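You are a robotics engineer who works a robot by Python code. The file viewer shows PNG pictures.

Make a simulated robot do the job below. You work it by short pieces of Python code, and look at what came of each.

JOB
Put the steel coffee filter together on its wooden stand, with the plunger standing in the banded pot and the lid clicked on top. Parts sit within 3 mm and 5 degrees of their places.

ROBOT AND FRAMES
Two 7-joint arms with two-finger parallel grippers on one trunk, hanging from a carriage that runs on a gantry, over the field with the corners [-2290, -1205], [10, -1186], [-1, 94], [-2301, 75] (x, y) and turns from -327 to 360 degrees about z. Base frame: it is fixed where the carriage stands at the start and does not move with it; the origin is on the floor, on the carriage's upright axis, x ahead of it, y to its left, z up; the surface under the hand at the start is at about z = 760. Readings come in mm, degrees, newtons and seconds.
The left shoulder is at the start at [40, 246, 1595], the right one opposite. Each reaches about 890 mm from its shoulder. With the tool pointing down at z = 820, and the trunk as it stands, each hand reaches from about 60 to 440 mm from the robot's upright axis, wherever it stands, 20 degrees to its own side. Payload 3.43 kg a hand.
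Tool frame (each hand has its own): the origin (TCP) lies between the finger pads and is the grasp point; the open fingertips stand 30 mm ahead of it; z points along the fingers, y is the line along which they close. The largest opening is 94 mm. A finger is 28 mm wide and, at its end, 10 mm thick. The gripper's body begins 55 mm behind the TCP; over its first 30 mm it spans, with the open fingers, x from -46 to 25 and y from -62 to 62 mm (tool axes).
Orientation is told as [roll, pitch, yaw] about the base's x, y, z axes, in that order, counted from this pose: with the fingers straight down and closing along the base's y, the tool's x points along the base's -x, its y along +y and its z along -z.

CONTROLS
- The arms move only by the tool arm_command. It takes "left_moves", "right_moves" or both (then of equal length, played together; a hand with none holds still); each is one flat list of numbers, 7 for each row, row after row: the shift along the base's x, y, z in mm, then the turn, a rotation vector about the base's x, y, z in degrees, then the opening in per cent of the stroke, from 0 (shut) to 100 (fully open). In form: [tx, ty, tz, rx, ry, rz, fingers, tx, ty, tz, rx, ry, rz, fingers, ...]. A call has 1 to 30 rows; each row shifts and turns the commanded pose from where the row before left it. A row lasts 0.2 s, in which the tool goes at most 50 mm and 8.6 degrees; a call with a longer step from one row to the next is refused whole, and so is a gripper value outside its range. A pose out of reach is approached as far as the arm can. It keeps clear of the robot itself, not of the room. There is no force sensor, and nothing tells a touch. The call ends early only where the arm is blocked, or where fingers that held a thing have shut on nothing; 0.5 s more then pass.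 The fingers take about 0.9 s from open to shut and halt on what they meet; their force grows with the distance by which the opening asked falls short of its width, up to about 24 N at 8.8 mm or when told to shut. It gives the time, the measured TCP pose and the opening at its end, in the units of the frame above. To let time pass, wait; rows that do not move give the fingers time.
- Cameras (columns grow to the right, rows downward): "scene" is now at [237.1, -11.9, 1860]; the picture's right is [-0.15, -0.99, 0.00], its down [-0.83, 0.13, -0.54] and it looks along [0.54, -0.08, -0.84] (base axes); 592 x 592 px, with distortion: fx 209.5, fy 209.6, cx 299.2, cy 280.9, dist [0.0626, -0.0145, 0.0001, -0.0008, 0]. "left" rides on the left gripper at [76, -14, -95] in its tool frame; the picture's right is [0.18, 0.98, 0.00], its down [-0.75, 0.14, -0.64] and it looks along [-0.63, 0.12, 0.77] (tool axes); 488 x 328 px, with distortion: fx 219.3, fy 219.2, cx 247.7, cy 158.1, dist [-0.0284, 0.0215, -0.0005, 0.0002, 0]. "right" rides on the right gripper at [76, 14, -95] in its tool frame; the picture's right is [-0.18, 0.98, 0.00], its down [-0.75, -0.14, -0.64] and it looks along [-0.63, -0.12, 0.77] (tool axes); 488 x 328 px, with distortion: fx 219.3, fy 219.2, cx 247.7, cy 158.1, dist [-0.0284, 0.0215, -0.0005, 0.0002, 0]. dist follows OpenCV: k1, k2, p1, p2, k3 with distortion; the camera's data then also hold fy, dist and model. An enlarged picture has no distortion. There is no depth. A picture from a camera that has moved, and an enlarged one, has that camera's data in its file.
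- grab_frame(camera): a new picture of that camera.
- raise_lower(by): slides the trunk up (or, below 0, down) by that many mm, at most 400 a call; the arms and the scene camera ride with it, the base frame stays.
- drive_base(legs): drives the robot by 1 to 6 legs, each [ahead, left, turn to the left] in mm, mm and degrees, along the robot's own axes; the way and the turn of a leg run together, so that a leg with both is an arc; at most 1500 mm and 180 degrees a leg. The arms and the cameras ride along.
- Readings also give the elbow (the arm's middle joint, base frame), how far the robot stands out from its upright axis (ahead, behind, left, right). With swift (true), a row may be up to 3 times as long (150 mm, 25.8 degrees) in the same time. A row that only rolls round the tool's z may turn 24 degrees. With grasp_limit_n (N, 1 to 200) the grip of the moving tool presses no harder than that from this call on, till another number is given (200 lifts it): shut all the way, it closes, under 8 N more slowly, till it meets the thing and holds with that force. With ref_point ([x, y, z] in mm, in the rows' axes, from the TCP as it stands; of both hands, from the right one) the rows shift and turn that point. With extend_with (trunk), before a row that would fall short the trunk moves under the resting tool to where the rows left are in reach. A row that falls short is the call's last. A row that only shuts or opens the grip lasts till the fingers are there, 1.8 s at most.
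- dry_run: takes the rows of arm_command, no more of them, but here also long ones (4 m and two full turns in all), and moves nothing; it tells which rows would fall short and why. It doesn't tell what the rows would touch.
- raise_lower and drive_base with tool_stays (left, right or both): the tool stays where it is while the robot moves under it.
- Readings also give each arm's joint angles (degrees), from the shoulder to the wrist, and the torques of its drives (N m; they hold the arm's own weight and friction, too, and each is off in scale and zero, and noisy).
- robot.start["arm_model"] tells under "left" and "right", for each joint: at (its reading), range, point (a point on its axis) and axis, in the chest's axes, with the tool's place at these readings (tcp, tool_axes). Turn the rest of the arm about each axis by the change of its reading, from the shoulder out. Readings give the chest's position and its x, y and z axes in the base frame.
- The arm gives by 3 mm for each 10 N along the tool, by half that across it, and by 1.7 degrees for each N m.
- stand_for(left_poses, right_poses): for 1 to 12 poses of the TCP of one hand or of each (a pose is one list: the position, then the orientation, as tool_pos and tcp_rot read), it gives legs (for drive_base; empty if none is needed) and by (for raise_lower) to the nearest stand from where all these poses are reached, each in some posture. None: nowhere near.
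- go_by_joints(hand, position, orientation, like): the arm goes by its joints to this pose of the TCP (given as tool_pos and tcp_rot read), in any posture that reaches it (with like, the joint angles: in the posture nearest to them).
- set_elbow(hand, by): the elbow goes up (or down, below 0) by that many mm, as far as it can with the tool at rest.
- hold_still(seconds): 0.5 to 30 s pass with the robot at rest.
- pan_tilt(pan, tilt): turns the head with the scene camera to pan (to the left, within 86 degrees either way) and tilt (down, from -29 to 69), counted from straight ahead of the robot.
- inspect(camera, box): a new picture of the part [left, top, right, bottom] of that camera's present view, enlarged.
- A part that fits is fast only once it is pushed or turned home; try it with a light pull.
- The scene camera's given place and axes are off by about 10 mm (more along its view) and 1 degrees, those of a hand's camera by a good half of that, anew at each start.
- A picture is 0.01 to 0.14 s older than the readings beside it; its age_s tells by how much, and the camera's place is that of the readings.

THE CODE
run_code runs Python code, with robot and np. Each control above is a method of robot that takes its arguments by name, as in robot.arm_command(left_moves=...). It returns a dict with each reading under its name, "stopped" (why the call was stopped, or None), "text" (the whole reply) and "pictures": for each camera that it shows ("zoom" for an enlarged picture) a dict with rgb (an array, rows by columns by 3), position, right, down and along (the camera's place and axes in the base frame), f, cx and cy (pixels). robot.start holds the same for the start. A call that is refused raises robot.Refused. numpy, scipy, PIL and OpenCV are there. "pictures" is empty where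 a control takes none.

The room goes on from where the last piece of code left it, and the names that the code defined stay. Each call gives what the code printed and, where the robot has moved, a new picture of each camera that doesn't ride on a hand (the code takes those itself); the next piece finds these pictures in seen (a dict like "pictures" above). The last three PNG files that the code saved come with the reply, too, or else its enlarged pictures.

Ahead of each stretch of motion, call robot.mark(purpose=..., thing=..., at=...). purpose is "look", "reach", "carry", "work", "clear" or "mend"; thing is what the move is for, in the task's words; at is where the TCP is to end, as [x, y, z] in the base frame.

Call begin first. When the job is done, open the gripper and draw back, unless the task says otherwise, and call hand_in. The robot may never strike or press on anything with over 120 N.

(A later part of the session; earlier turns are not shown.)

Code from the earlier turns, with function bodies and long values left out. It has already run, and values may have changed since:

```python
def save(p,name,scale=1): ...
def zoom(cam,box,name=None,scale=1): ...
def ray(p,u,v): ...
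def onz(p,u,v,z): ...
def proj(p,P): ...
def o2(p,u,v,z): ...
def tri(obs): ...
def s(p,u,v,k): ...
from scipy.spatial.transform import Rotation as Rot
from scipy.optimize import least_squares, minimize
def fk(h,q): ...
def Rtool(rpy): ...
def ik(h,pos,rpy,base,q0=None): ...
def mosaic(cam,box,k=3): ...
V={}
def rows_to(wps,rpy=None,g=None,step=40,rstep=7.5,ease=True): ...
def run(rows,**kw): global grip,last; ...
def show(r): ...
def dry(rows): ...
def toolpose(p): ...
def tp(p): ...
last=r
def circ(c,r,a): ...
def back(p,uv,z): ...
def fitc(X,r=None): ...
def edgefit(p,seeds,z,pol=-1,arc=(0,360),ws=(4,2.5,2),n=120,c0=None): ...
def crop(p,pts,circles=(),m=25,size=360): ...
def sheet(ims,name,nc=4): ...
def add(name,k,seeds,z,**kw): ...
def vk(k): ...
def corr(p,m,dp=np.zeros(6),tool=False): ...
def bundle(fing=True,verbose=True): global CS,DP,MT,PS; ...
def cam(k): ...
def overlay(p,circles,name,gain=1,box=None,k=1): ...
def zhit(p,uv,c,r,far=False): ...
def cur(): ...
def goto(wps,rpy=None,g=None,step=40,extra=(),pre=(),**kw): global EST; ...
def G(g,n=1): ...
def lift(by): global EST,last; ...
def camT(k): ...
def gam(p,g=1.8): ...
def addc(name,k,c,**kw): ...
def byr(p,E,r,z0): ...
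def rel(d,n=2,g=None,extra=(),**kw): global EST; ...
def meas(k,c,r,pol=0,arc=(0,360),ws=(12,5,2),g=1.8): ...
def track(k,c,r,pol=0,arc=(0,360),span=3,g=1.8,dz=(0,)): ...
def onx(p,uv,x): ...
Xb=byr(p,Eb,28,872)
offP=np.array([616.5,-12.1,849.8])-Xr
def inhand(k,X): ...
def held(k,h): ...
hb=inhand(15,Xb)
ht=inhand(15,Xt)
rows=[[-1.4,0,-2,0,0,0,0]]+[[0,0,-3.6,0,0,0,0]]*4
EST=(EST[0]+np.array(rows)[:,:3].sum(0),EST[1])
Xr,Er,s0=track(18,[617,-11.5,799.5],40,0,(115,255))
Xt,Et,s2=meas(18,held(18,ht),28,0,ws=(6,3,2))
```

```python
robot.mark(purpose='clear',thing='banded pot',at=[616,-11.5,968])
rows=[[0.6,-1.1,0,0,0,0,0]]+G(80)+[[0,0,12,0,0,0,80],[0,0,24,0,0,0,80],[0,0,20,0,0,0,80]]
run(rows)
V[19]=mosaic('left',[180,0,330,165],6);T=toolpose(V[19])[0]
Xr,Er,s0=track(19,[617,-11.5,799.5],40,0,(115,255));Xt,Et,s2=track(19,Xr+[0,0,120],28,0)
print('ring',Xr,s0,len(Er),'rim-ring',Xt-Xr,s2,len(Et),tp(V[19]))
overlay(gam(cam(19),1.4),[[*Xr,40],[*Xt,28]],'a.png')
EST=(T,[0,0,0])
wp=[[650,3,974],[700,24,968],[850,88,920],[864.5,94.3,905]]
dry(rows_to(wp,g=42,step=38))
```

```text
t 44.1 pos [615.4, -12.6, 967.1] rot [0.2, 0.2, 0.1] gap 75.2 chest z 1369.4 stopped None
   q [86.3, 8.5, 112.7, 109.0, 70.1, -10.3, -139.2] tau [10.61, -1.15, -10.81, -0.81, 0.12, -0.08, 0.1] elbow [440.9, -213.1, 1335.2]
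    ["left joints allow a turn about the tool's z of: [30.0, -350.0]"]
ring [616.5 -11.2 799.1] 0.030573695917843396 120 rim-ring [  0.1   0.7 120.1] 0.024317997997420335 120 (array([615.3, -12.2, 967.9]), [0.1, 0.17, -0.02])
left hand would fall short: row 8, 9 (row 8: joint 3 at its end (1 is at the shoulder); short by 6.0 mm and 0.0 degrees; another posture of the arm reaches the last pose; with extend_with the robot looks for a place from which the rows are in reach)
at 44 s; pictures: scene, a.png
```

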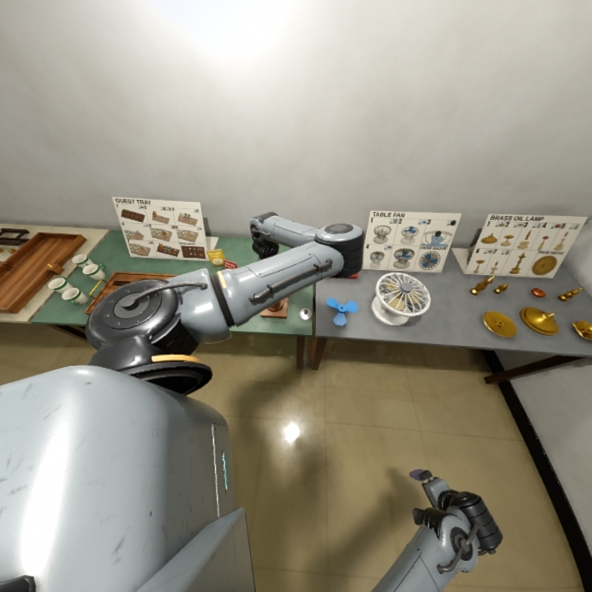

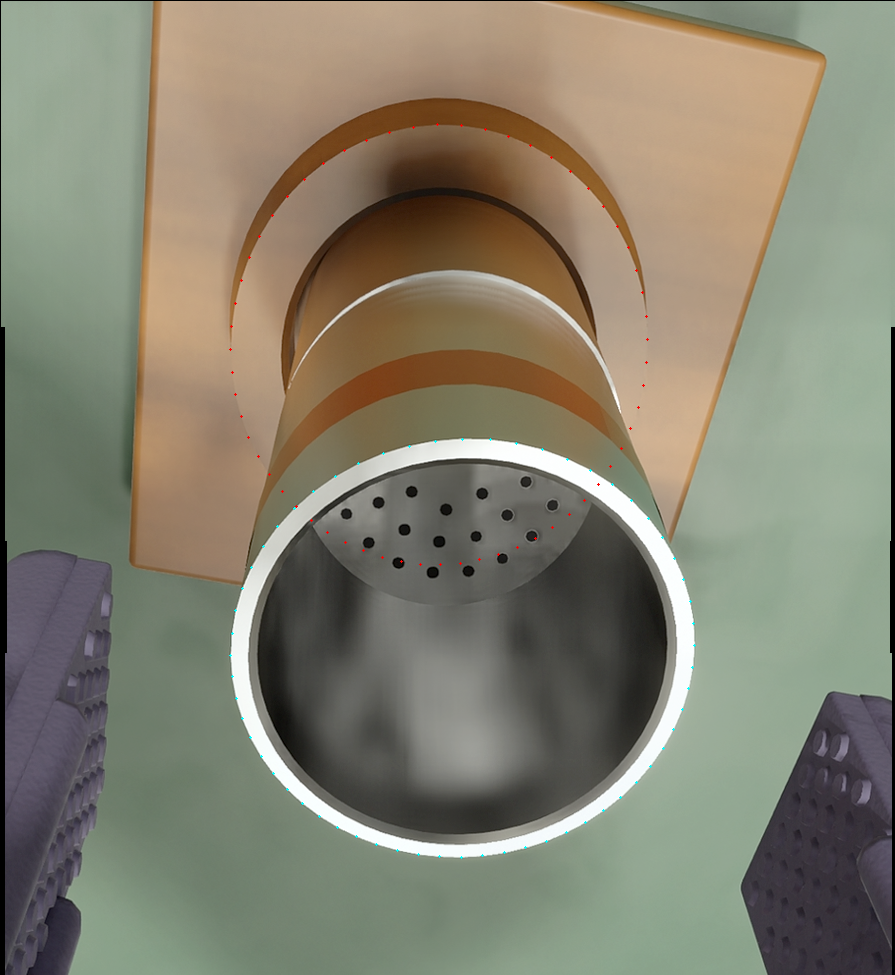

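```python
offB=Xt-Xr
for end,step,yaw in [(905,30,0),(905,45,0),(925,38,0),(945,38,0),(965,38,0),(985,38,0),(905,38,20),(945,38,25)]:
    wp=[[650,3,974],[700,24,max(968,end-15)],[864.5,94.3,end]]
    print(end,step,yaw,end='  ');dry(rows_to(wp,[0,0,yaw],g=42,step=step))
def selfmotion(pos,base,rpy=(0,0,0),q=None):
    bx,by,hd,cz=base;Rb=Rot.from_euler('z',hd,degrees=True).as_matrix();P=Rb.T@(np.array(pos)-[bx,by,cz]);RR=Rb.T@Rtool(rpy)
    q=np.array(ik('left',pos,rpy,base)[0]) if q is None else q
    sh=np.array([40,246.2,0]);W=P+RR@[0,0,-190];ax=(W-sh)/np.linalg.norm(W-sh);dn=np.array([0,0,-1.]);dn-=ax*(dn@ax);dn/=np.linalg.norm(dn);sd=np.cross(dn,ax)
    for a in range(0,111,15):
        n=-np.sin(np.radians(a))*dn+np.cos(np.radians(a))*sd
        def f(q):
            p,R,pts=fk('left',q);return np.r_[p-P,300*Rot.from_matrix(R@RR.T).as_rotvec(),(pts[3]-sh)@n]
        r=least_squares(f,q);q=r.x;print('   ',a,q,round(np.abs(r.fun).max(),1),Rb@fk('left',q)[2][3]+[bx,by,cz])
for pos,cz in [([864.5,94.3,905],1369),([864.5,94.3,955],1369),([617,-11,1010],1369),([617,-11,1010],1450)]:
    print(pos,cz);selfmotion(pos,(0,0,-67.1,cz))
```

```text
905 30 0  left hand would fall short: row 10, 11 (row 10: joint 3 at its end (1 is at the shoulder); short by 8.0 mm and 0.0 degrees; another posture of the arm reaches the last pose; with extend_with the robot looks for a place from which the rows are in reach)
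905 45 0  left hand would fall short: row 8 (row 8: joint 3 at its end (1 is at the shoulder); short by 23.0 mm and 0.0 degrees; another posture of the arm reaches the last pose; with extend_with the robot looks for a place from which the rows are in reach)
925 38 0  left hand would fall short: row 9 (row 9: joint 3 at its end (1 is at the shoulder); short by 15.0 mm and 0.0 degrees; another posture of the arm reaches the last pose; with extend_with the robot looks for a place from which the rows are in reach)
945 38 0  left hand would fall short: row 9 (row 9: joint 3 at its end (1 is at the shoulder); short by 8.0 mm and 0.0 degrees; another posture of the arm reaches the last pose; with extend_with the robot looks for a place from which the rows are in reach)
965 38 0  every row is in reach
985 38 0  every row is in reach
905 38 20  left hand would fall short: row 8, 9 (row 8: joint 3 at its end (1 is at the shoulder); short by 5.0 mm and 0.0 degrees; another posture of the arm reaches the last pose; with extend_with the robot looks for a place from which the rows are in reach)
945 38 25  left hand would fall short: row 9 (row 9: joint 3 at its end (1 is at the shoulder); short by 8.0 mm and 1.0 degrees; another posture of the arm reaches the last pose; with extend_with the robot looks for a place from which the rows are in reach)
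[864.5, 94.3, 905] 1369
    0 [ 19.3  42.7  62.7  39.    0.  -85.1  -3.3] 0.0 [ 507.8   74.  1156.7]
    15 [ 25.1  43.4  60.   34.4  25.4 -82.5 -26.8] 0.0 [ 518.    55.3 1169.6]
    30 [ 30.3  45.5  59.7  28.   37.  -78.  -38.4] 0.0 [ 530.6   46.7 1188.6]
    45 [ 33.9  47.4  60.5  22.9  42.1 -74.1 -44.1] 0.0 [ 539.6   44.  1204.1]
    60 [ 36.5  49.   61.3  19.   44.6 -70.9 -47. ] 0.0 [ 545.8   44.1 1215.9]
    75 [ 38.3  50.3  62.   15.9  45.8 -68.5 -48.5] 0.0 [ 550.3   45.3 1225.1]
    90 [ 39.7  51.5  62.5  13.4  46.4 -66.5 -49.4] 0.0 [ 553.8   47.1 1232.6]
    105 [ 40.9  52.5  62.9  11.   46.6 -64.8 -49.7] 0.0 [ 556.7   49.3 1239.3]
[864.5, 94.3, 955] 1369
    0 [ 18.4  41.5  63.3  49.4   0.  -94.1  -3.3] 0.0 [ 502.6   73.7 1150.3]
    15 [ 26.3  44.3  54.6  40.   42.2 -90.1 -40.6] 0.0 [ 522.2   51.4 1175.7]
    30 [ 32.8  46.8  53.9  32.   54.  -84.5 -52.9] 0.0 [ 536.8   40.8 1199.5]
    45 [ 37.7  48.6  55.1  26.4  59.1 -79.1 -59. ] 0.0 [ 546.3   36.2 1217.9]
    60 [ 41.4  50.2  56.9  22.1  61.7 -74.3 -62.6] 0.0 [ 553.1   35.2 1232.6]
    75 [ 44.2  51.6  58.7  18.6  63.2 -70.  -64.9] 0.0 [ 558.2   36.2 1244.6]
    90 [ 46.6  52.9  60.4  15.5  64.  -66.3 -66.3] 0.0 [ 562.1   38.6 1254.7]
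    105 [ 48.5  54.2  62.   12.8  64.4 -63.1 -67.2] 0.0 [ 565.3   41.9 1263.5]
[617, -11, 1010] 1369
    0 [   2.6    3.9   56.4  117.5   -0.  -122.2   10.6] 0.0 [ 300.2   48.2 1033.9]
    15 [  15.    -1.8   69.6  116.9  -27.3 -123.5   21.5] 0.0 [ 297.7  -24.7 1043.9]
    30 [  28.5   -3.9   82.9  115.1  -52.3 -127.4   31. ] 0.0 [ 314.4  -90.6 1072. ]
    45 [  41.7   -2.9   95.3  112.7  -73.4 -133.4   37.7] 0.0 [ 342.6 -141.8 1113.3]
    60 [  53.8    0.3  106.5  110.1  -90.6 -140.7   41.5] 0.0 [ 375.7 -175.5 1161.7]
    75 [  64.5    4.9  116.4  107.7 -105.  -148.6   42.7] 0.0 [ 410.  -192.1 1212.2]
    90 [  73.9   10.6  125.4  105.4 -117.5 -156.5   41.8] 0.0 [ 443.8 -192.9 1260.7]
    105 [  82.1   17.2  133.4  103.4 -128.9 -163.8   39.3] 0.0 [ 475.6 -180.1 1304.2]
[617, -11, 1010] 1450
    0 [  -0.2   -0.2   56.5  109.4   -0.  -109.1   10.6] 0.0 [ 271.5   53.5 1111.1]
    15 [  12.5   -4.5   73.6  107.7  -38.9 -111.5   30.8] 0.0 [ 277.6  -15.6 1119.9]
    30 [  25.8   -3.9   88.8  104.   -69.2 -117.8   45.2] 0.0 [ 307.5  -74.9 1144.1]
    45 [  37.6   -1.3  101.5  100.2  -89.6 -126.5   52.3] 0.0 [ 342.3 -118.5 1177.5]
    60 [  48.     2.5  112.8   97.1 -104.2 -135.9   54.4] 0.0 [ 377.  -147.3 1215.4]
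    75 [  57.     7.4  123.1   94.4 -115.7 -145.3   53.6] 0.0 [ 411.6 -162.2 1254.5]
    90 [  64.7   13.3  132.7   91.9 -125.8 -154.3   50.7] 0.0 [ 445.3 -163.9 1292.3]
    105 [  71.2   19.9  141.7   89.7 -135.1 -162.5   46.4] 0.0 [ 477.2 -153.8 1326.2]
at 44 s; pictures: scene
```

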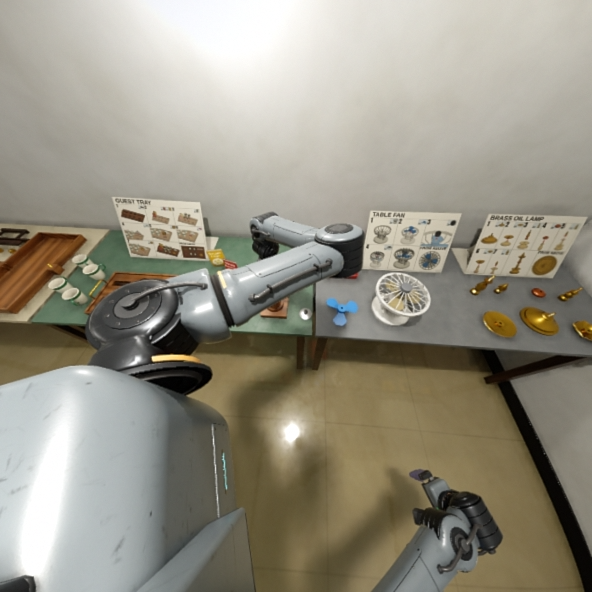

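```python
q0=np.array(last['left_joint angles'])
for z in (965,975,985,1000):
    q=q0
    for t in (.3,.6,.8,1):
        q,e,m,el=ik('left',np.array([616,-12,968])*(1-t)+t*np.array([864.5,94.3,z]),[0,0,0],(0,0,-67.1,1369),q)
    print(z,q,round(e,1),round(m,1),el)
for end in (975,985,995):
    wp=[[650,3,976],[864.5,94.3,end]]
    print(end,end=' ');dry(rows_to(wp,[0,0,0],g=42,step=38)+[[1,0,-5,0,0,0,42]]*4)
for pos,cz in [([588,-158.6,810],1369),([588,-158.6,810],1300),([617,-11,930],1380),([617,-11,1012],1380)]:
    print(pos,cz,ik('left',pos,[0,0,0],(0,0,-67.1,cz),q0))
```

```text
965 [  83.    63.2  144.    33.1   56.2   36.  -132.1] 0.1 3.0 [ 580.    58.2 1327.2]
975 [  85.3   62.6  139.9   34.1   58.2   34.8 -130.8] 0.1 7.1 [ 580.7   54.7 1333.7]
985 [  87.8   62.   136.3   35.3   59.6   34.  -130.1] 0.1 10.7 [ 581.3   51.1 1340.9]
1000 [  91.9   61.   131.6   37.7   60.9   33.4 -130.2] 0.0 15.4 [ 581.9   45.6 1352.9]
975 every row is in reach
985 every row is in reach
995 every row is in reach
[588, -158.6, 810] 1369 (array([ 68.2,  -5.8, 117.4,  80.7,  57.5, -16.9, -98.2]), np.float64(0.008386988052818912), np.float64(17.202136456496987), array([ 357. , -229.3, 1229.4]))
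[588, -158.6, 810] 1300 (array([  81.8,   -5. ,  122.9,   93.1,   56.8,   -9.9, -110.5]), np.float64(0.007658372276994757), np.float64(17.986133185742304), array([ 369.2, -249.9, 1234.8]))
[617, -11, 930] 1380 (array([  85.2,   12. ,  121.5,  103.8,   61.2,  -11.6, -137.1]), np.float64(0.009639810721721053), np.float64(22.824248216200374), array([ 457.3, -201.1, 1336.5]))
[617, -11, 1012] 1380 (array([ 101. ,   12.7,  117.2,  113.6,   58.6,   -1.3, -146.2]), np.float64(0.010912587469047857), np.float64(25.350106277016877), array([ 460.8, -197.4, 1428. ]))
at 44 s; pictures: scene
```

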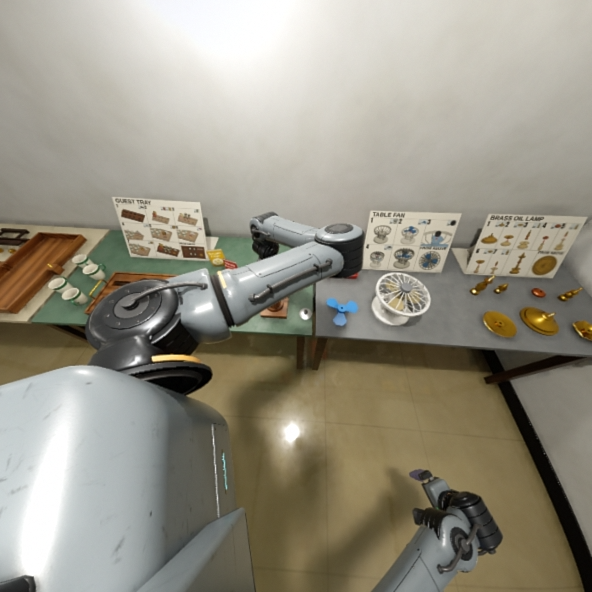

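```python
robot.mark(purpose='reach',thing='plunger',at=[864.8,94.3,834])
goto([[650,3,976],[864.8,94.3,990]],g=45,step=38)
V[20]=mosaic('left',[205,10,290,120],6);T=toolpose(V[20])[0]
Xd,E,sd=track(20,[864.8,94.3,760.3],23,-1);print('disc',Xd,sd,len(E),Xd-T)
if len(E)>80 and sd<.1 and np.hypot(*(Xd-T)[:2])<8: lift(-133)
V[21]=mosaic('left',[175,50,330,175],6);T=toolpose(V[21])[0];print(tp(V[21]))
Xd,E,sd=track(21,[864.8,94.3,760.3],23,-1);print('disc',Xd,sd,len(E),Xd-T)
overlay(gam(cam(21),1.3),[[*Xd,23],[*(Xd+[0,0,55]),6.5],[*(Xd+[0,0,42]),6.5]],'a.png',k=1.3)
```

```text
t 47.0 pos [866.4, 91.3, 990.0] rot [0.2, 0.2, 0.1] gap 42.1 chest z 1369.0 stopped None
   q [79.3, 64.0, 137.4, 24.6, 67.5, 31.6, -119.9] tau [6.64, 2.98, -4.18, -4.82, 0.0, -0.01, 0.09] elbow [580.5, 66.4, 1324.6]
    ["left joints allow a turn about the tool's z of: [60.0, -340.0]"]
disc [864.6  95.  761.7] 0.03415920907950749 117 [  -2.4    4.  -228.2]
t 49.2 pos [866.6, 89.4, 856.6] rot [0.2, 0.2, 0.1] gap 42.1 chest z 1237.3 stopped None
   q [80.3, 63.7, 136.6, 25.7, 67.1, 31.5, -120.5] tau [6.47, 2.76, -3.73, -4.23, -0.1, 0.07, 0.01] elbow [581.5, 66.4, 1193.5]
(array([867.3,  90.1, 856.7]), [0.09, 0.12, -0.01])
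disc [864.5  94.9 760.8] 0.03133495884911502 106 [ -2.8   4.7 -95.9]
at 49 s; pictures: scene, a.png
```

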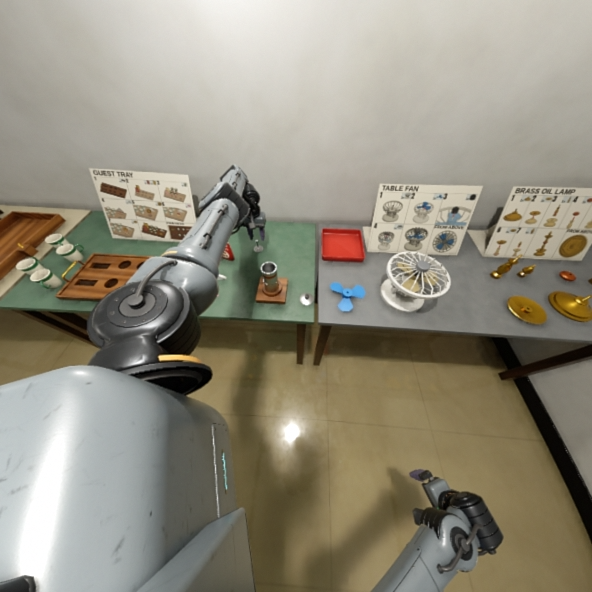

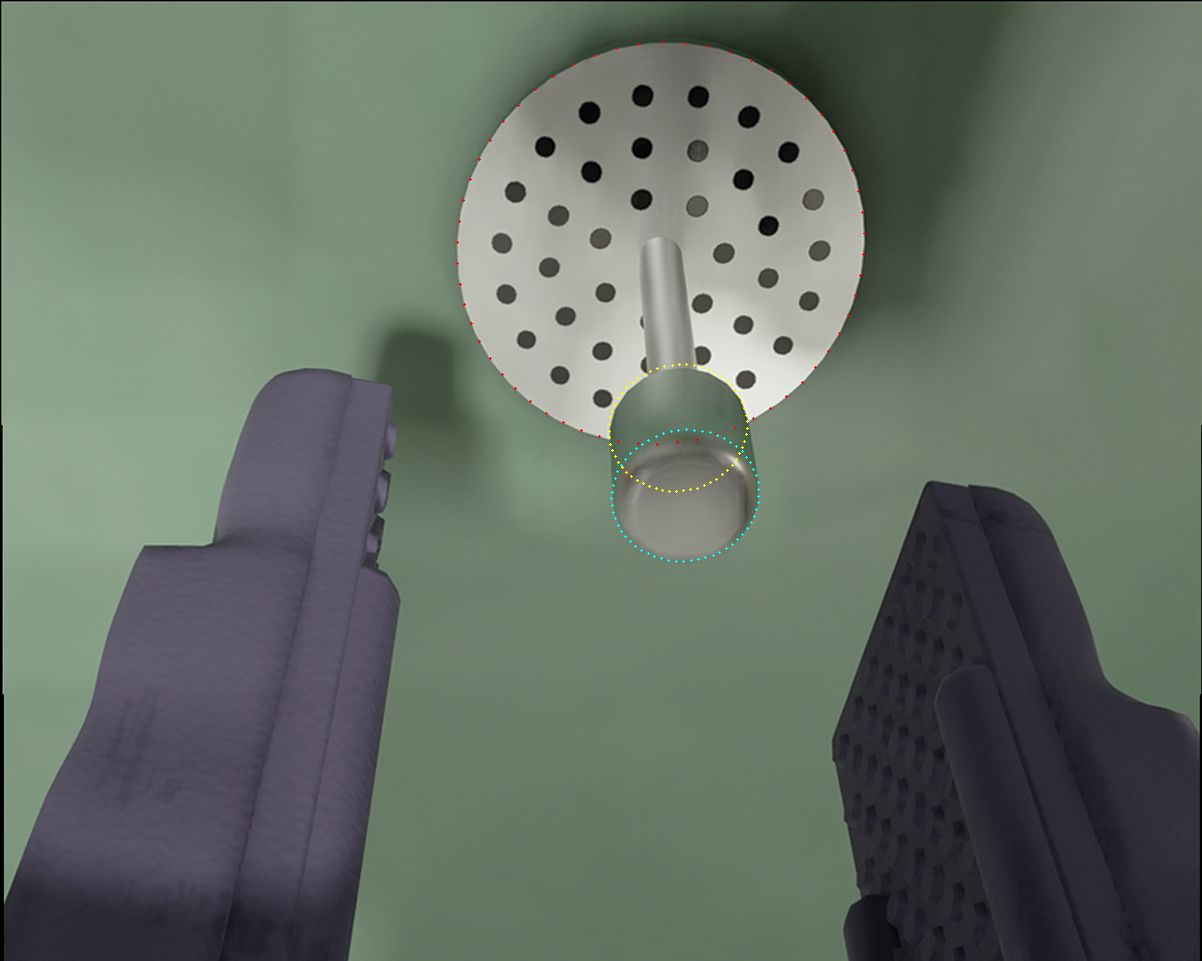

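```python
rows=[[-1.6,2.7,-6,0,0,0,30],[-1.2,2,-8,0,0,0,30],[0,0,-5,0,0,0,30],[0,0,-2.7,0,0,0,30]]
dry(rows);run(rows)
V[22]=mosaic('left',[175,60,330,190],6);T=toolpose(V[22])[0];print(tp(V[22]))
Xd,E,sd=track(22,[864.6,94.8,760.6],23,-1);print('disc',Xd,sd,len(E),Xd-T)
overlay(gam(cam(22),1.3),[[*Xd,23],[*(Xd+[0,0,55]),6.5],[*(Xd+[0,0,42]),6.5]],'a.png',k=1.2)
```

```text
every row is in reach
t 50.5 pos [865.5, 94.5, 833.2] rot [0.2, 0.2, 0.1] gap 28.1 chest z 1237.3 stopped None
   q [75.6, 64.7, 145.7, 25.0, 62.5, 34.7, -124.4] tau [6.63, 4.65, -3.78, -4.9, 0.08, 0.07, 0.08] elbow [577.3, 71.2, 1179.6]
    ["left joints allow a turn about the tool's z of: [50.0, -320.0]"]
(array([866.3,  95.2, 836.3]), [0.07, 0.19, -0.01])
disc [865.   95.4 762.8] 0.028245659182250523 94 [ -1.3   0.2 -73.4]
at 50 s; pictures: scene, a.png
```

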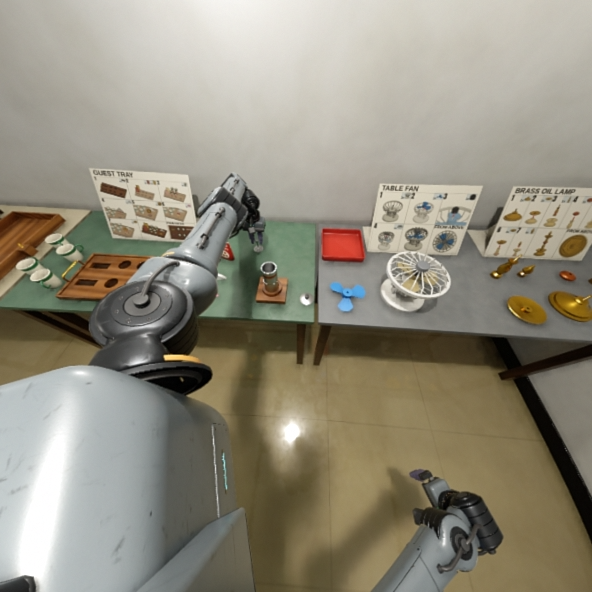

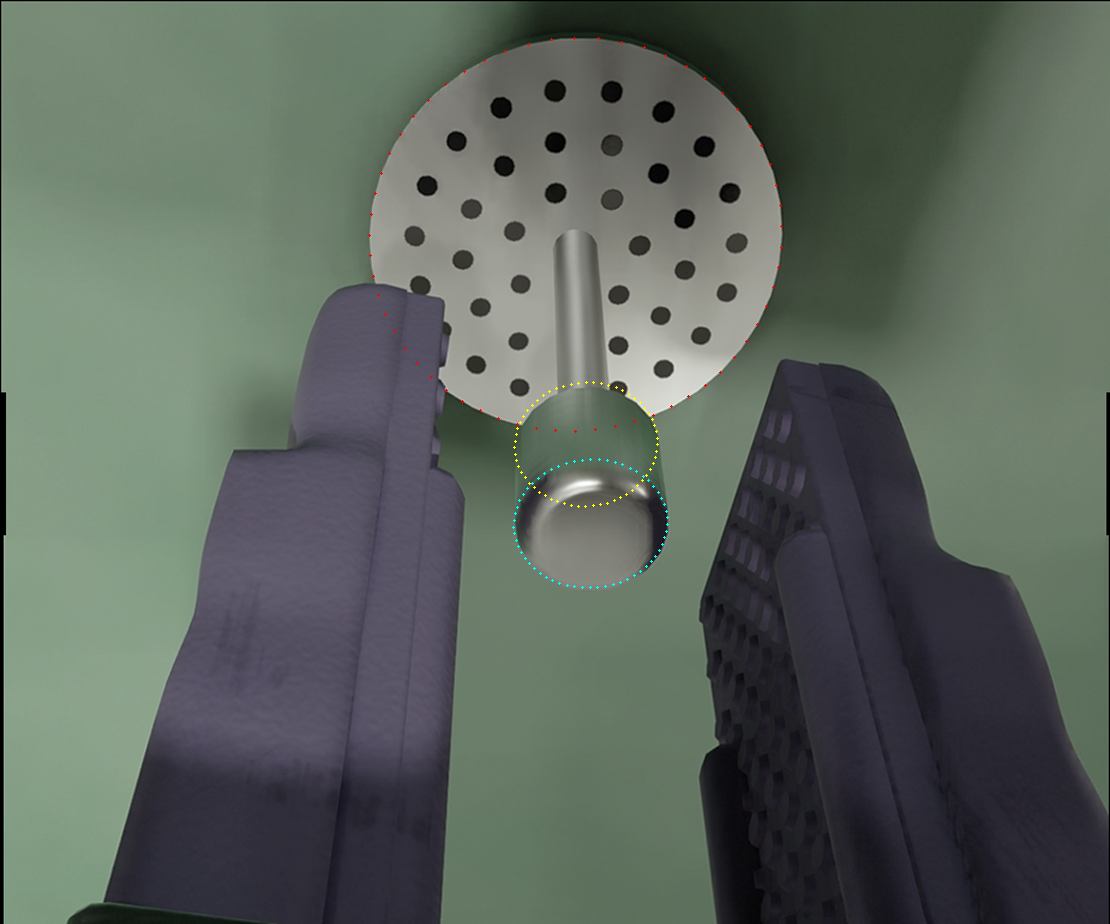

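```python
run([[-0.9,0.1,0.3,0,0,0,22]]+G(0))
if 9<last['left_finger_gap']<15:
    robot.mark(purpose='carry',thing='plunger',at=[617,-11,927])
    lift(180)
V[23]=mosaic('left',[195,60,305,190],6);T=toolpose(V[23])[0];print(tp(V[23]))
Xd,E,sd=track(23,T+[-.5,0,-73.6],23,-1,arc=(95,265));print('disc',Xd,sd,len(E),Xd-T)
overlay(gam(cam(23),1.3),[[*Xd,23],[*(Xd+[0,0,55]),6.5],[*(Xd+[0,0,42]),6.5]],'a.png',k=1.2)
```

```text
t 51.5 pos [865.4, 95.4, 834.6] rot [0.1, 0.2, 0.1] gap 11.9 chest z 1234.7 stopped None
   q [77.6, 64.1, 143.5, 27.1, 62.3, 33.7, -125.2] tau [6.18, 4.38, -3.08, -4.97, 0.13, -0.02, 0.06] elbow [580.3, 67.3, 1183.2]
    ["left joints allow a turn about the tool's z of: [50.0, -320.0]"]
t 54.4 pos [864.3, 95.7, 1015.6] rot [0.2, 0.2, 0.1] gap 11.8 chest z 1414.0 stopped None
   q [77.9, 63.9, 143.0, 27.3, 62.4, 33.5, -125.1] tau [6.99, 4.45, -3.94, -5.35, 0.1, 0.05, 0.11] elbow [580.2, 66.4, 1361.8]
(array([ 865.5,   95.6, 1015.3]), [0.05, 0.1, 0.01])
disc [865.3  95.9 941.7] 0.027258428335355776 106 [ -0.2   0.3 -73.6]
at 54 s; pictures: scene, a.png
```

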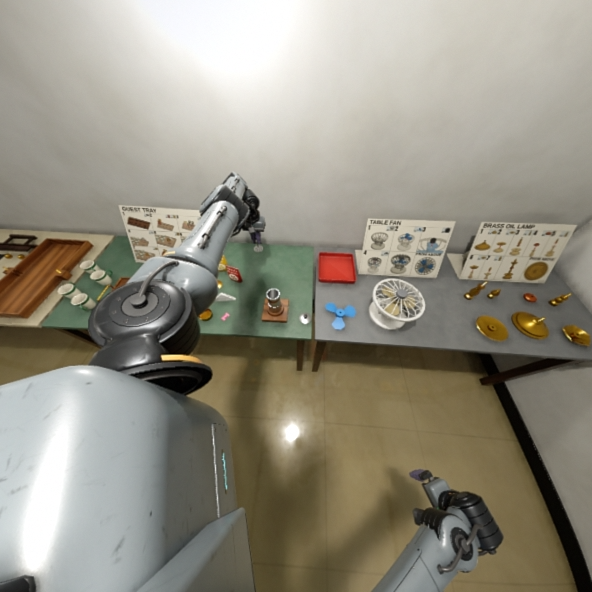

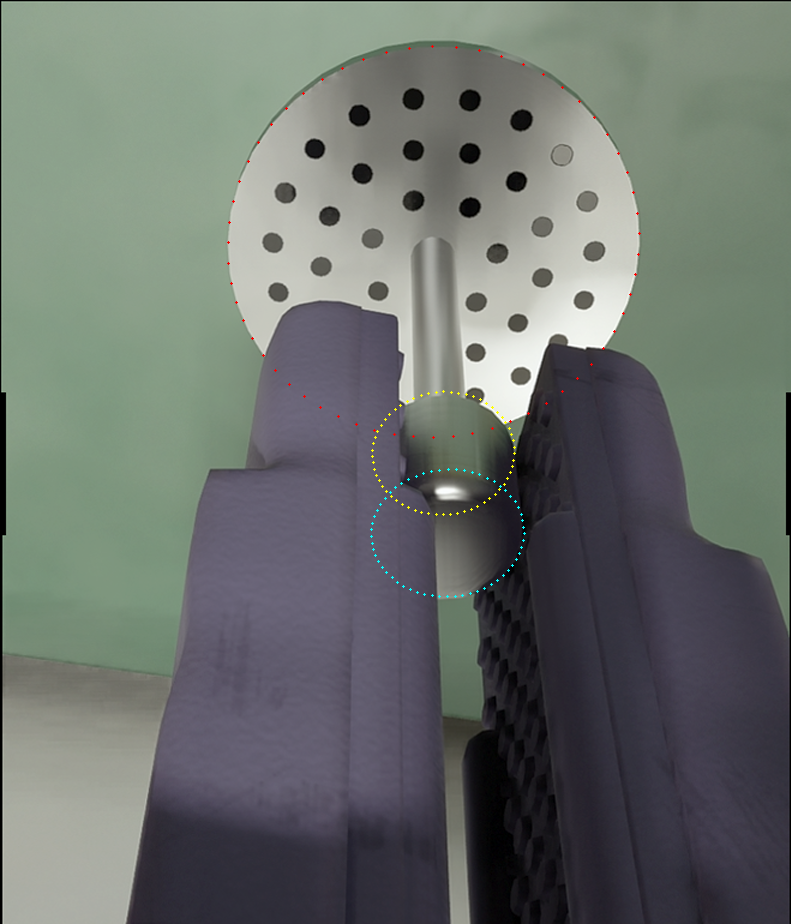

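```python
hd=inhand(23,Xd)
EST=([865,95.6,1015.4],[0.1,0.15,0.05])
wp=[[660,8,1017],[617.2,-11,1007]]
r=robot.dry_run(left_moves=[float(x) for row in rows_to(wp,[0,0,0],step=35)+[[0,0,-20,0,0,0,0]]*4 for x in row]);print(r['text'])
if 'every row' in r['text']: goto(wp,[0,0,0],step=35)
V[24]=mosaic('left',[185,0,315,190],6);T=toolpose(V[24])[0];print(tp(V[24]))
Xd,E,sd=meas(24,held(24,hd),23,0,arc=(95,265),ws=(3,2));print('disc',Xd,sd,len(E),Xd-held(24,hd))
Xr,Er,s0=track(24,[617,-11.5,799.5],40,0,(115,255));print('ring',Xr,s0,len(Er))
Xt,Et,s2=track(24,Xr+offB,28,0,(90,270),span=1.2);print('rim',Xt,s2,len(Et),Xt-Xr,'offset',Xt-held(24,hd))
overlay(gam(cam(24),1.3),[[*held(24,hd),23],[*Xt,28],[*Xr,40]],'a.png')
```

```text
every row is in reach
t 56.6 pos [616.4, -11.9, 1006.3] rot [0.2, 0.1, 0.1] gap 11.8 chest z 1413.9 stopped None
   q [88.1, 10.0, 115.6, 108.4, 66.5, -9.4, -139.7] tau [10.43, -0.48, -9.63, -0.83, 0.15, 0.06, 0.05] elbow [451.0, -210.7, 1392.5]
    ["left joints allow a turn about the tool's z of: [30.0, -350.0]"]
(array([ 617.3,  -12.9, 1005.7]), [-0.01, 0.12, 0.06])
disc [616.8 -12.7 932.2] 0.033384548911239084 117 [-0.2 -0.   0. ]
ring [616.9 -12.9 800. ] 0.025011888322563614 119
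rim [617.  -12.  919.8] 0.024022318831894384 120 [  0.1   0.9 119.8] offset [ -0.    0.7 -12.3]
at 57 s; pictures: scene, a.png
```

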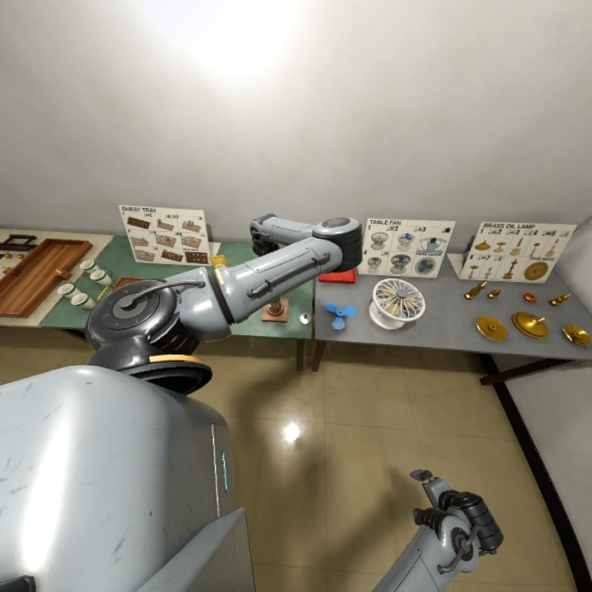

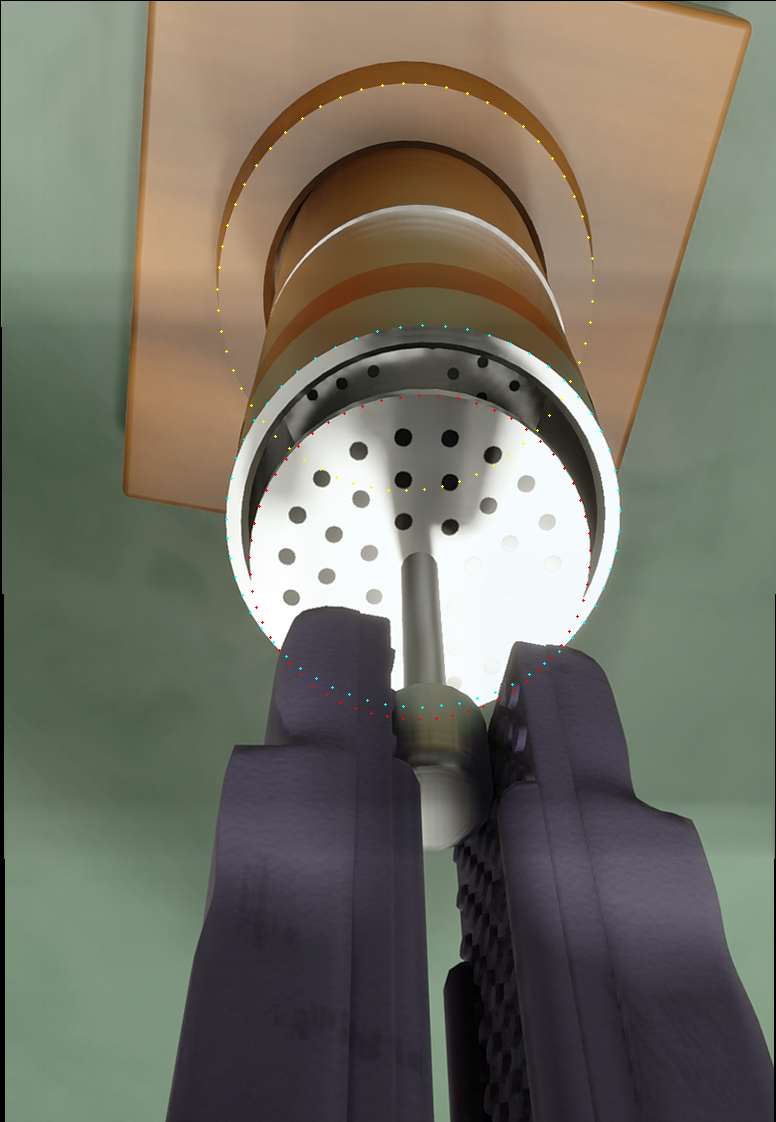

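```python
X19,_,_=track(19,[616.6,-10.5,919.2],28,0,span=.8);print('floor depth',X19[2]-zhit(cam(19),(447,605),X19,25,True))
rows=[[0.1,0.6,-4,0,0,0,0],[0,0,-6,0,0,0,0],[0,0,-7,0,0,0,0]]+[[0,0,-10,0,0,0,0]]*3+[[0,0,-5,0,0,0,0]]
run(rows)
V[25]=mosaic('left',[185,10,315,190],6);T=toolpose(V[25])[0];print(tp(V[25]))
Xr,Er,s0=track(25,[617,-11.8,799.7],40,0,(115,255));print('ring',Xr,s0,len(Er))
Xt,Et,s2=track(25,Xr+offB,28,0,(90,270),span=1.2);print('rim',Xt,s2,len(Et),Xt-Xr,'offset',Xt-held(25,hd),'rim-TCP',Xt-T)
overlay(gam(cam(25),1.3),[[*held(25,hd),23],[*Xt,28],[*Xr,40]],'a.png')
```

```text
floor depth 70.0185170298073
t 58.5 pos [617.2, -10.7, 955.0] rot [0.2, 0.2, 0.1] gap 11.8 chest z 1413.9 stopped None
   q [82.4, 11.3, 120.9, 102.0, 62.6, -13.0, -135.1] tau [11.11, -0.37, -10.44, 0.39, 0.07, -0.05, 0.09] elbow [453.1, -200.7, 1354.5]
    ["left joints allow a turn about the tool's z of: [40.0, -330.0]"]
(array([618.2, -11.4, 954.9]), [0.07, 0.11, 0.05])
ring [616.7 -10.8 800.2] 0.028871245199801013 118
rim [616.7 -10.1 920. ] 0.018375496771607127 120 [ -0.    0.7 119.8] offset [-1.3  1.  38.7] rim-TCP [ -1.5   1.3 -34.9]
at 58 s; pictures: scene, a.png
```

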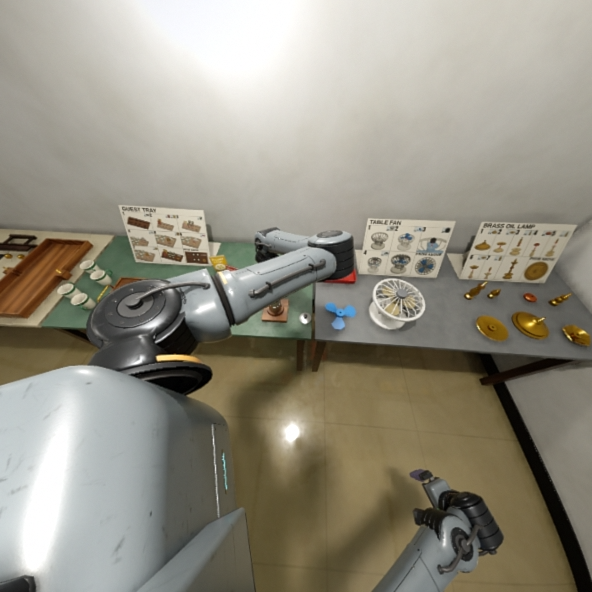

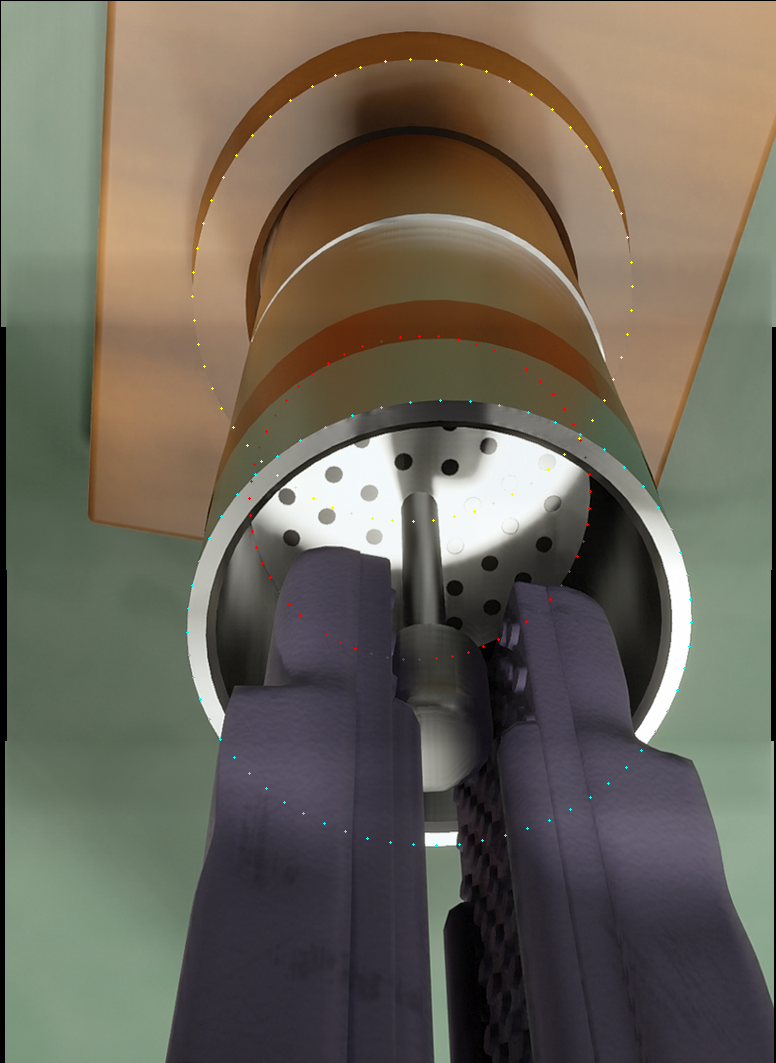

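```python
rows=[[-1.2,0.8,-4,0,0,0,0],[-.2,0,-7,0,0,0,0],[-.1,0,-8,0,0,0,0],[0,0,-6,0,0,0,0],[0,0,-4,0,0,0,0]]
run(rows)
V[26]=mosaic('left',[185,10,315,195],6);T=toolpose(V[26])[0];print(tp(V[26]))
Xr,Er,s0=track(26,[617,-11.5,799.7],40,0,(115,255));print('ring',Xr,s0,len(Er))
Xt,Et,s2=track(26,Xr+offB,28,0,(90,270),span=1.6);print('rim',Xt,s2,len(Et),Xt-Xr,'offset',Xt-held(26,hd),'rim-TCP',Xt-T)
overlay(gam(cam(26),1.3),[[*held(26,hd+[0,0,-55]),6.5],[*Xt,28],[*Xr,40]],'a.png')
```

```text
t 59.8 pos [617.7, -9.9, 926.3] rot [0.1, 0.3, 0.1] gap 11.8 chest z 1417.2 stopped None
   q [79.3, 12.4, 124.4, 98.2, 59.7, -14.5, -132.7] tau [10.21, 1.12, -9.02, -0.28, -0.33, -0.05, 0.05] elbow [455.5, -192.7, 1338.1]
    ["left joints allow a turn about the tool's z of: [50.0, -320.0]"]
(array([615.4, -11. , 926.2]), [-0.07, 0.3, 0.08])
ring [615.3 -11.3 799.5] 0.029624493148886627 116
rim [615.9 -10.4 919.2] 0.02100352627286267 115 [  0.6   0.9 119.7] offset [ 1.   0.4 66.6] rim-TCP [ 0.5  0.6 -7. ]
at 60 s; pictures: scene, a.png
```

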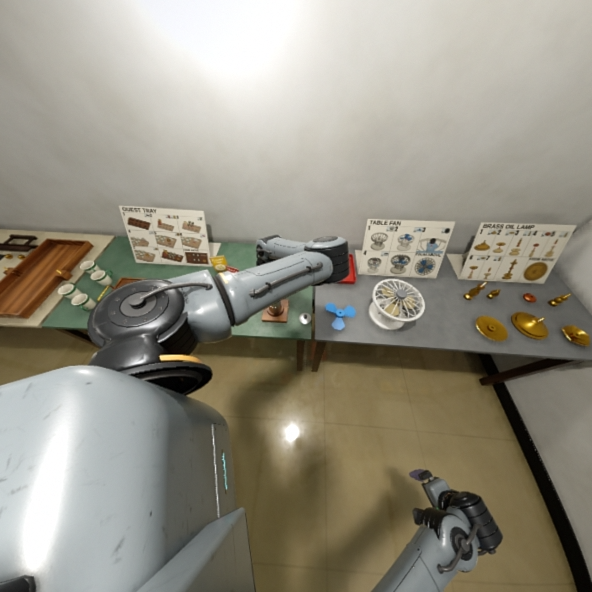

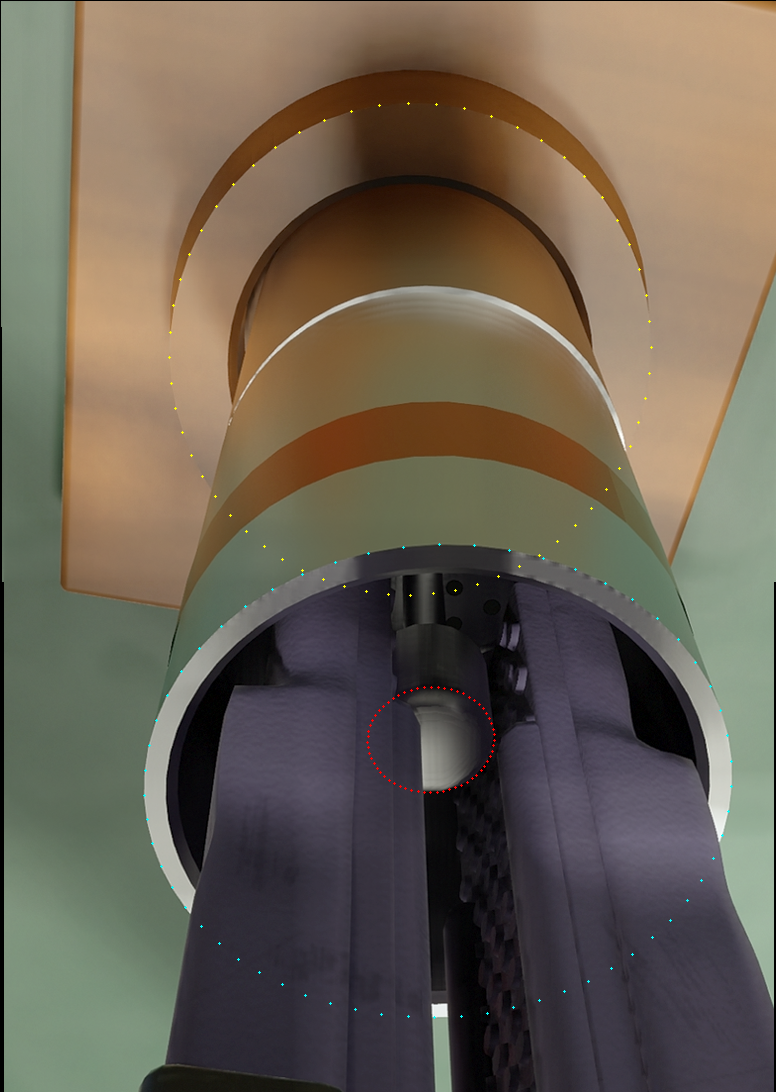

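```python
robot.mark(purpose='clear',thing='plunger',at=[617,-11,974])
run(G(18.5))
if 15<last['left_finger_gap']<20:
    run([[0.2,0.2,5,0,0,0,18.5],[0,0,9,0,0,0,18.5],[0,0,11,0,0,0,18.5],[0,0,12,0,0,0,18.5],[0,0,11,0,0,0,18.5]])
V[27]=mosaic('left',[185,0,315,185],6);T=toolpose(V[27])[0];print(tp(V[27]))
Xr,Er,s0=track(27,[617,-11.5,799.7],40,0,(115,255));print('ring',Xr,s0,len(Er))
Xt,Et,s2=track(27,Xr+offB,28,0,(90,270),span=1.6);print('rim',Xt,s2,len(Et),Xt-Xr)
overlay(gam(cam(27),1.3),[[*(Xt+[0,0,-12]),6.5],[*Xt,28],[*(Xt+[0,0,-67]),23]],'a.png',k=1.2)
```

```text
t 60.7 pos [616.8, -9.8, 925.5] rot [0.0, -0.3, 0.0] gap 18.0 chest z 1417.0 stopped None
   q [79.3, 12.1, 124.6, 98.5, 59.2, -15.1, -132.5] tau [10.25, 0.78, -9.13, 0.4, -0.11, -0.07, 0.12] elbow [454.8, -196.0, 1339.2]
    ["left joints allow a turn about the tool's z of: [50.0, -320.0]"]
t 62.1 pos [614.6, -11.5, 975.0] rot [-0.1, -0.3, 0.0] gap 18.0 chest z 1417.0 stopped None
   q [84.1, 10.4, 118.9, 105.0, 64.2, -12.8, -136.9] tau [11.29, 0.1, -9.54, -0.48, 0.0, 0.09, 0.12] elbow [447.5, -205.8, 1367.3]
    ["left joints allow a turn about the tool's z of: [40.0, -330.0]"]
(array([615.4, -10.6, 975.1]), [-0.04, -0.29, -0.01])
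ring [616.1 -10.7 800.2] 0.026310989935462426 120
rim [616.2 -10.  920. ] 0.020386378121715672 120 [  0.1   0.7 119.8]
at 62 s; pictures: scene, a.png
```

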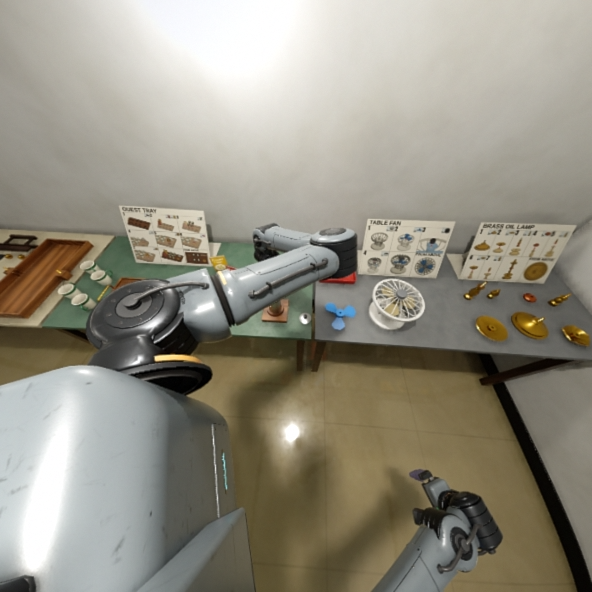

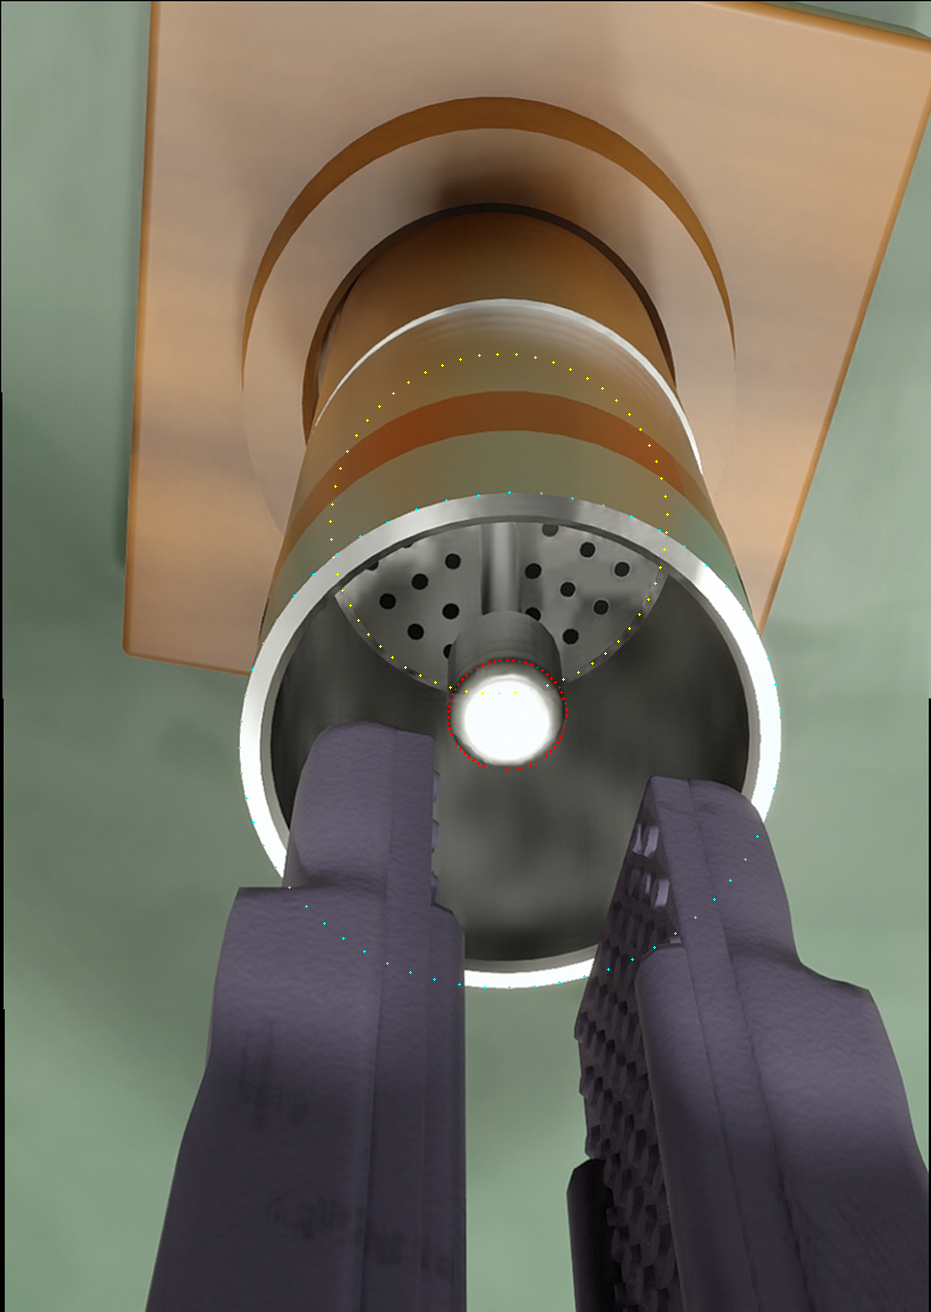

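```python
print('lid knob top',tri([(cam(1),1032,40),(cam('2h'),176,187)]))
EST=([615.6,-11.2,975],[0,0,0])
wp=[[609,-62,975],[596,-125,945],[589,-155,895],[588,-158.6,850]]
r=robot.dry_run(left_moves=[float(x) for row in rows_to(wp,g=50,step=35)+[[0,0,-22,0,0,0,50]]*2 for x in row]);print(r['text'])
robot.mark(purpose='reach',thing='lid',at=[588,-158.6,804])
if 'every row' in r['text']: goto(wp,g=50,step=35)
V[28]=mosaic('left',[175,45,330,185],6);T=toolpose(V[28])[0];print(tp(V[28]))
Xl,El,s0=track(28,[587.9,-158.6,766.3],29,-1);print('lid',Xl,s0,len(El),Xl-T)
overlay(gam(cam(28),1.3),[[*Xl,29]],'a.png',k=1.2)
```

```text
lid knob top (array([ 587.6, -158.5,  788.5]), array([0.2, 0.2]))
every row is in reach
t 64.3 pos [585.6, -159.1, 849.4] rot [0.0, -0.2, 0.0] gap 46.6 chest z 1416.8 stopped None
   q [72.2, -2.8, 125.9, 81.1, 51.2, -12.4, -102.7] tau [13.21, 0.39, -8.44, -0.25, -0.01, -0.06, -0.04] elbow [375.6, -231.1, 1294.7]
    ["left joints allow a turn about the tool's z of: [320.0, -290.0]"]
(array([ 586.1, -159.1,  849.1]), [0.0, -0.11, 0.1])
lid [ 588.2 -159.   766.7] 0.024071254800040295 105 [  2.1   0.1 -82.5]
at 64 s; pictures: scene, a.png
```

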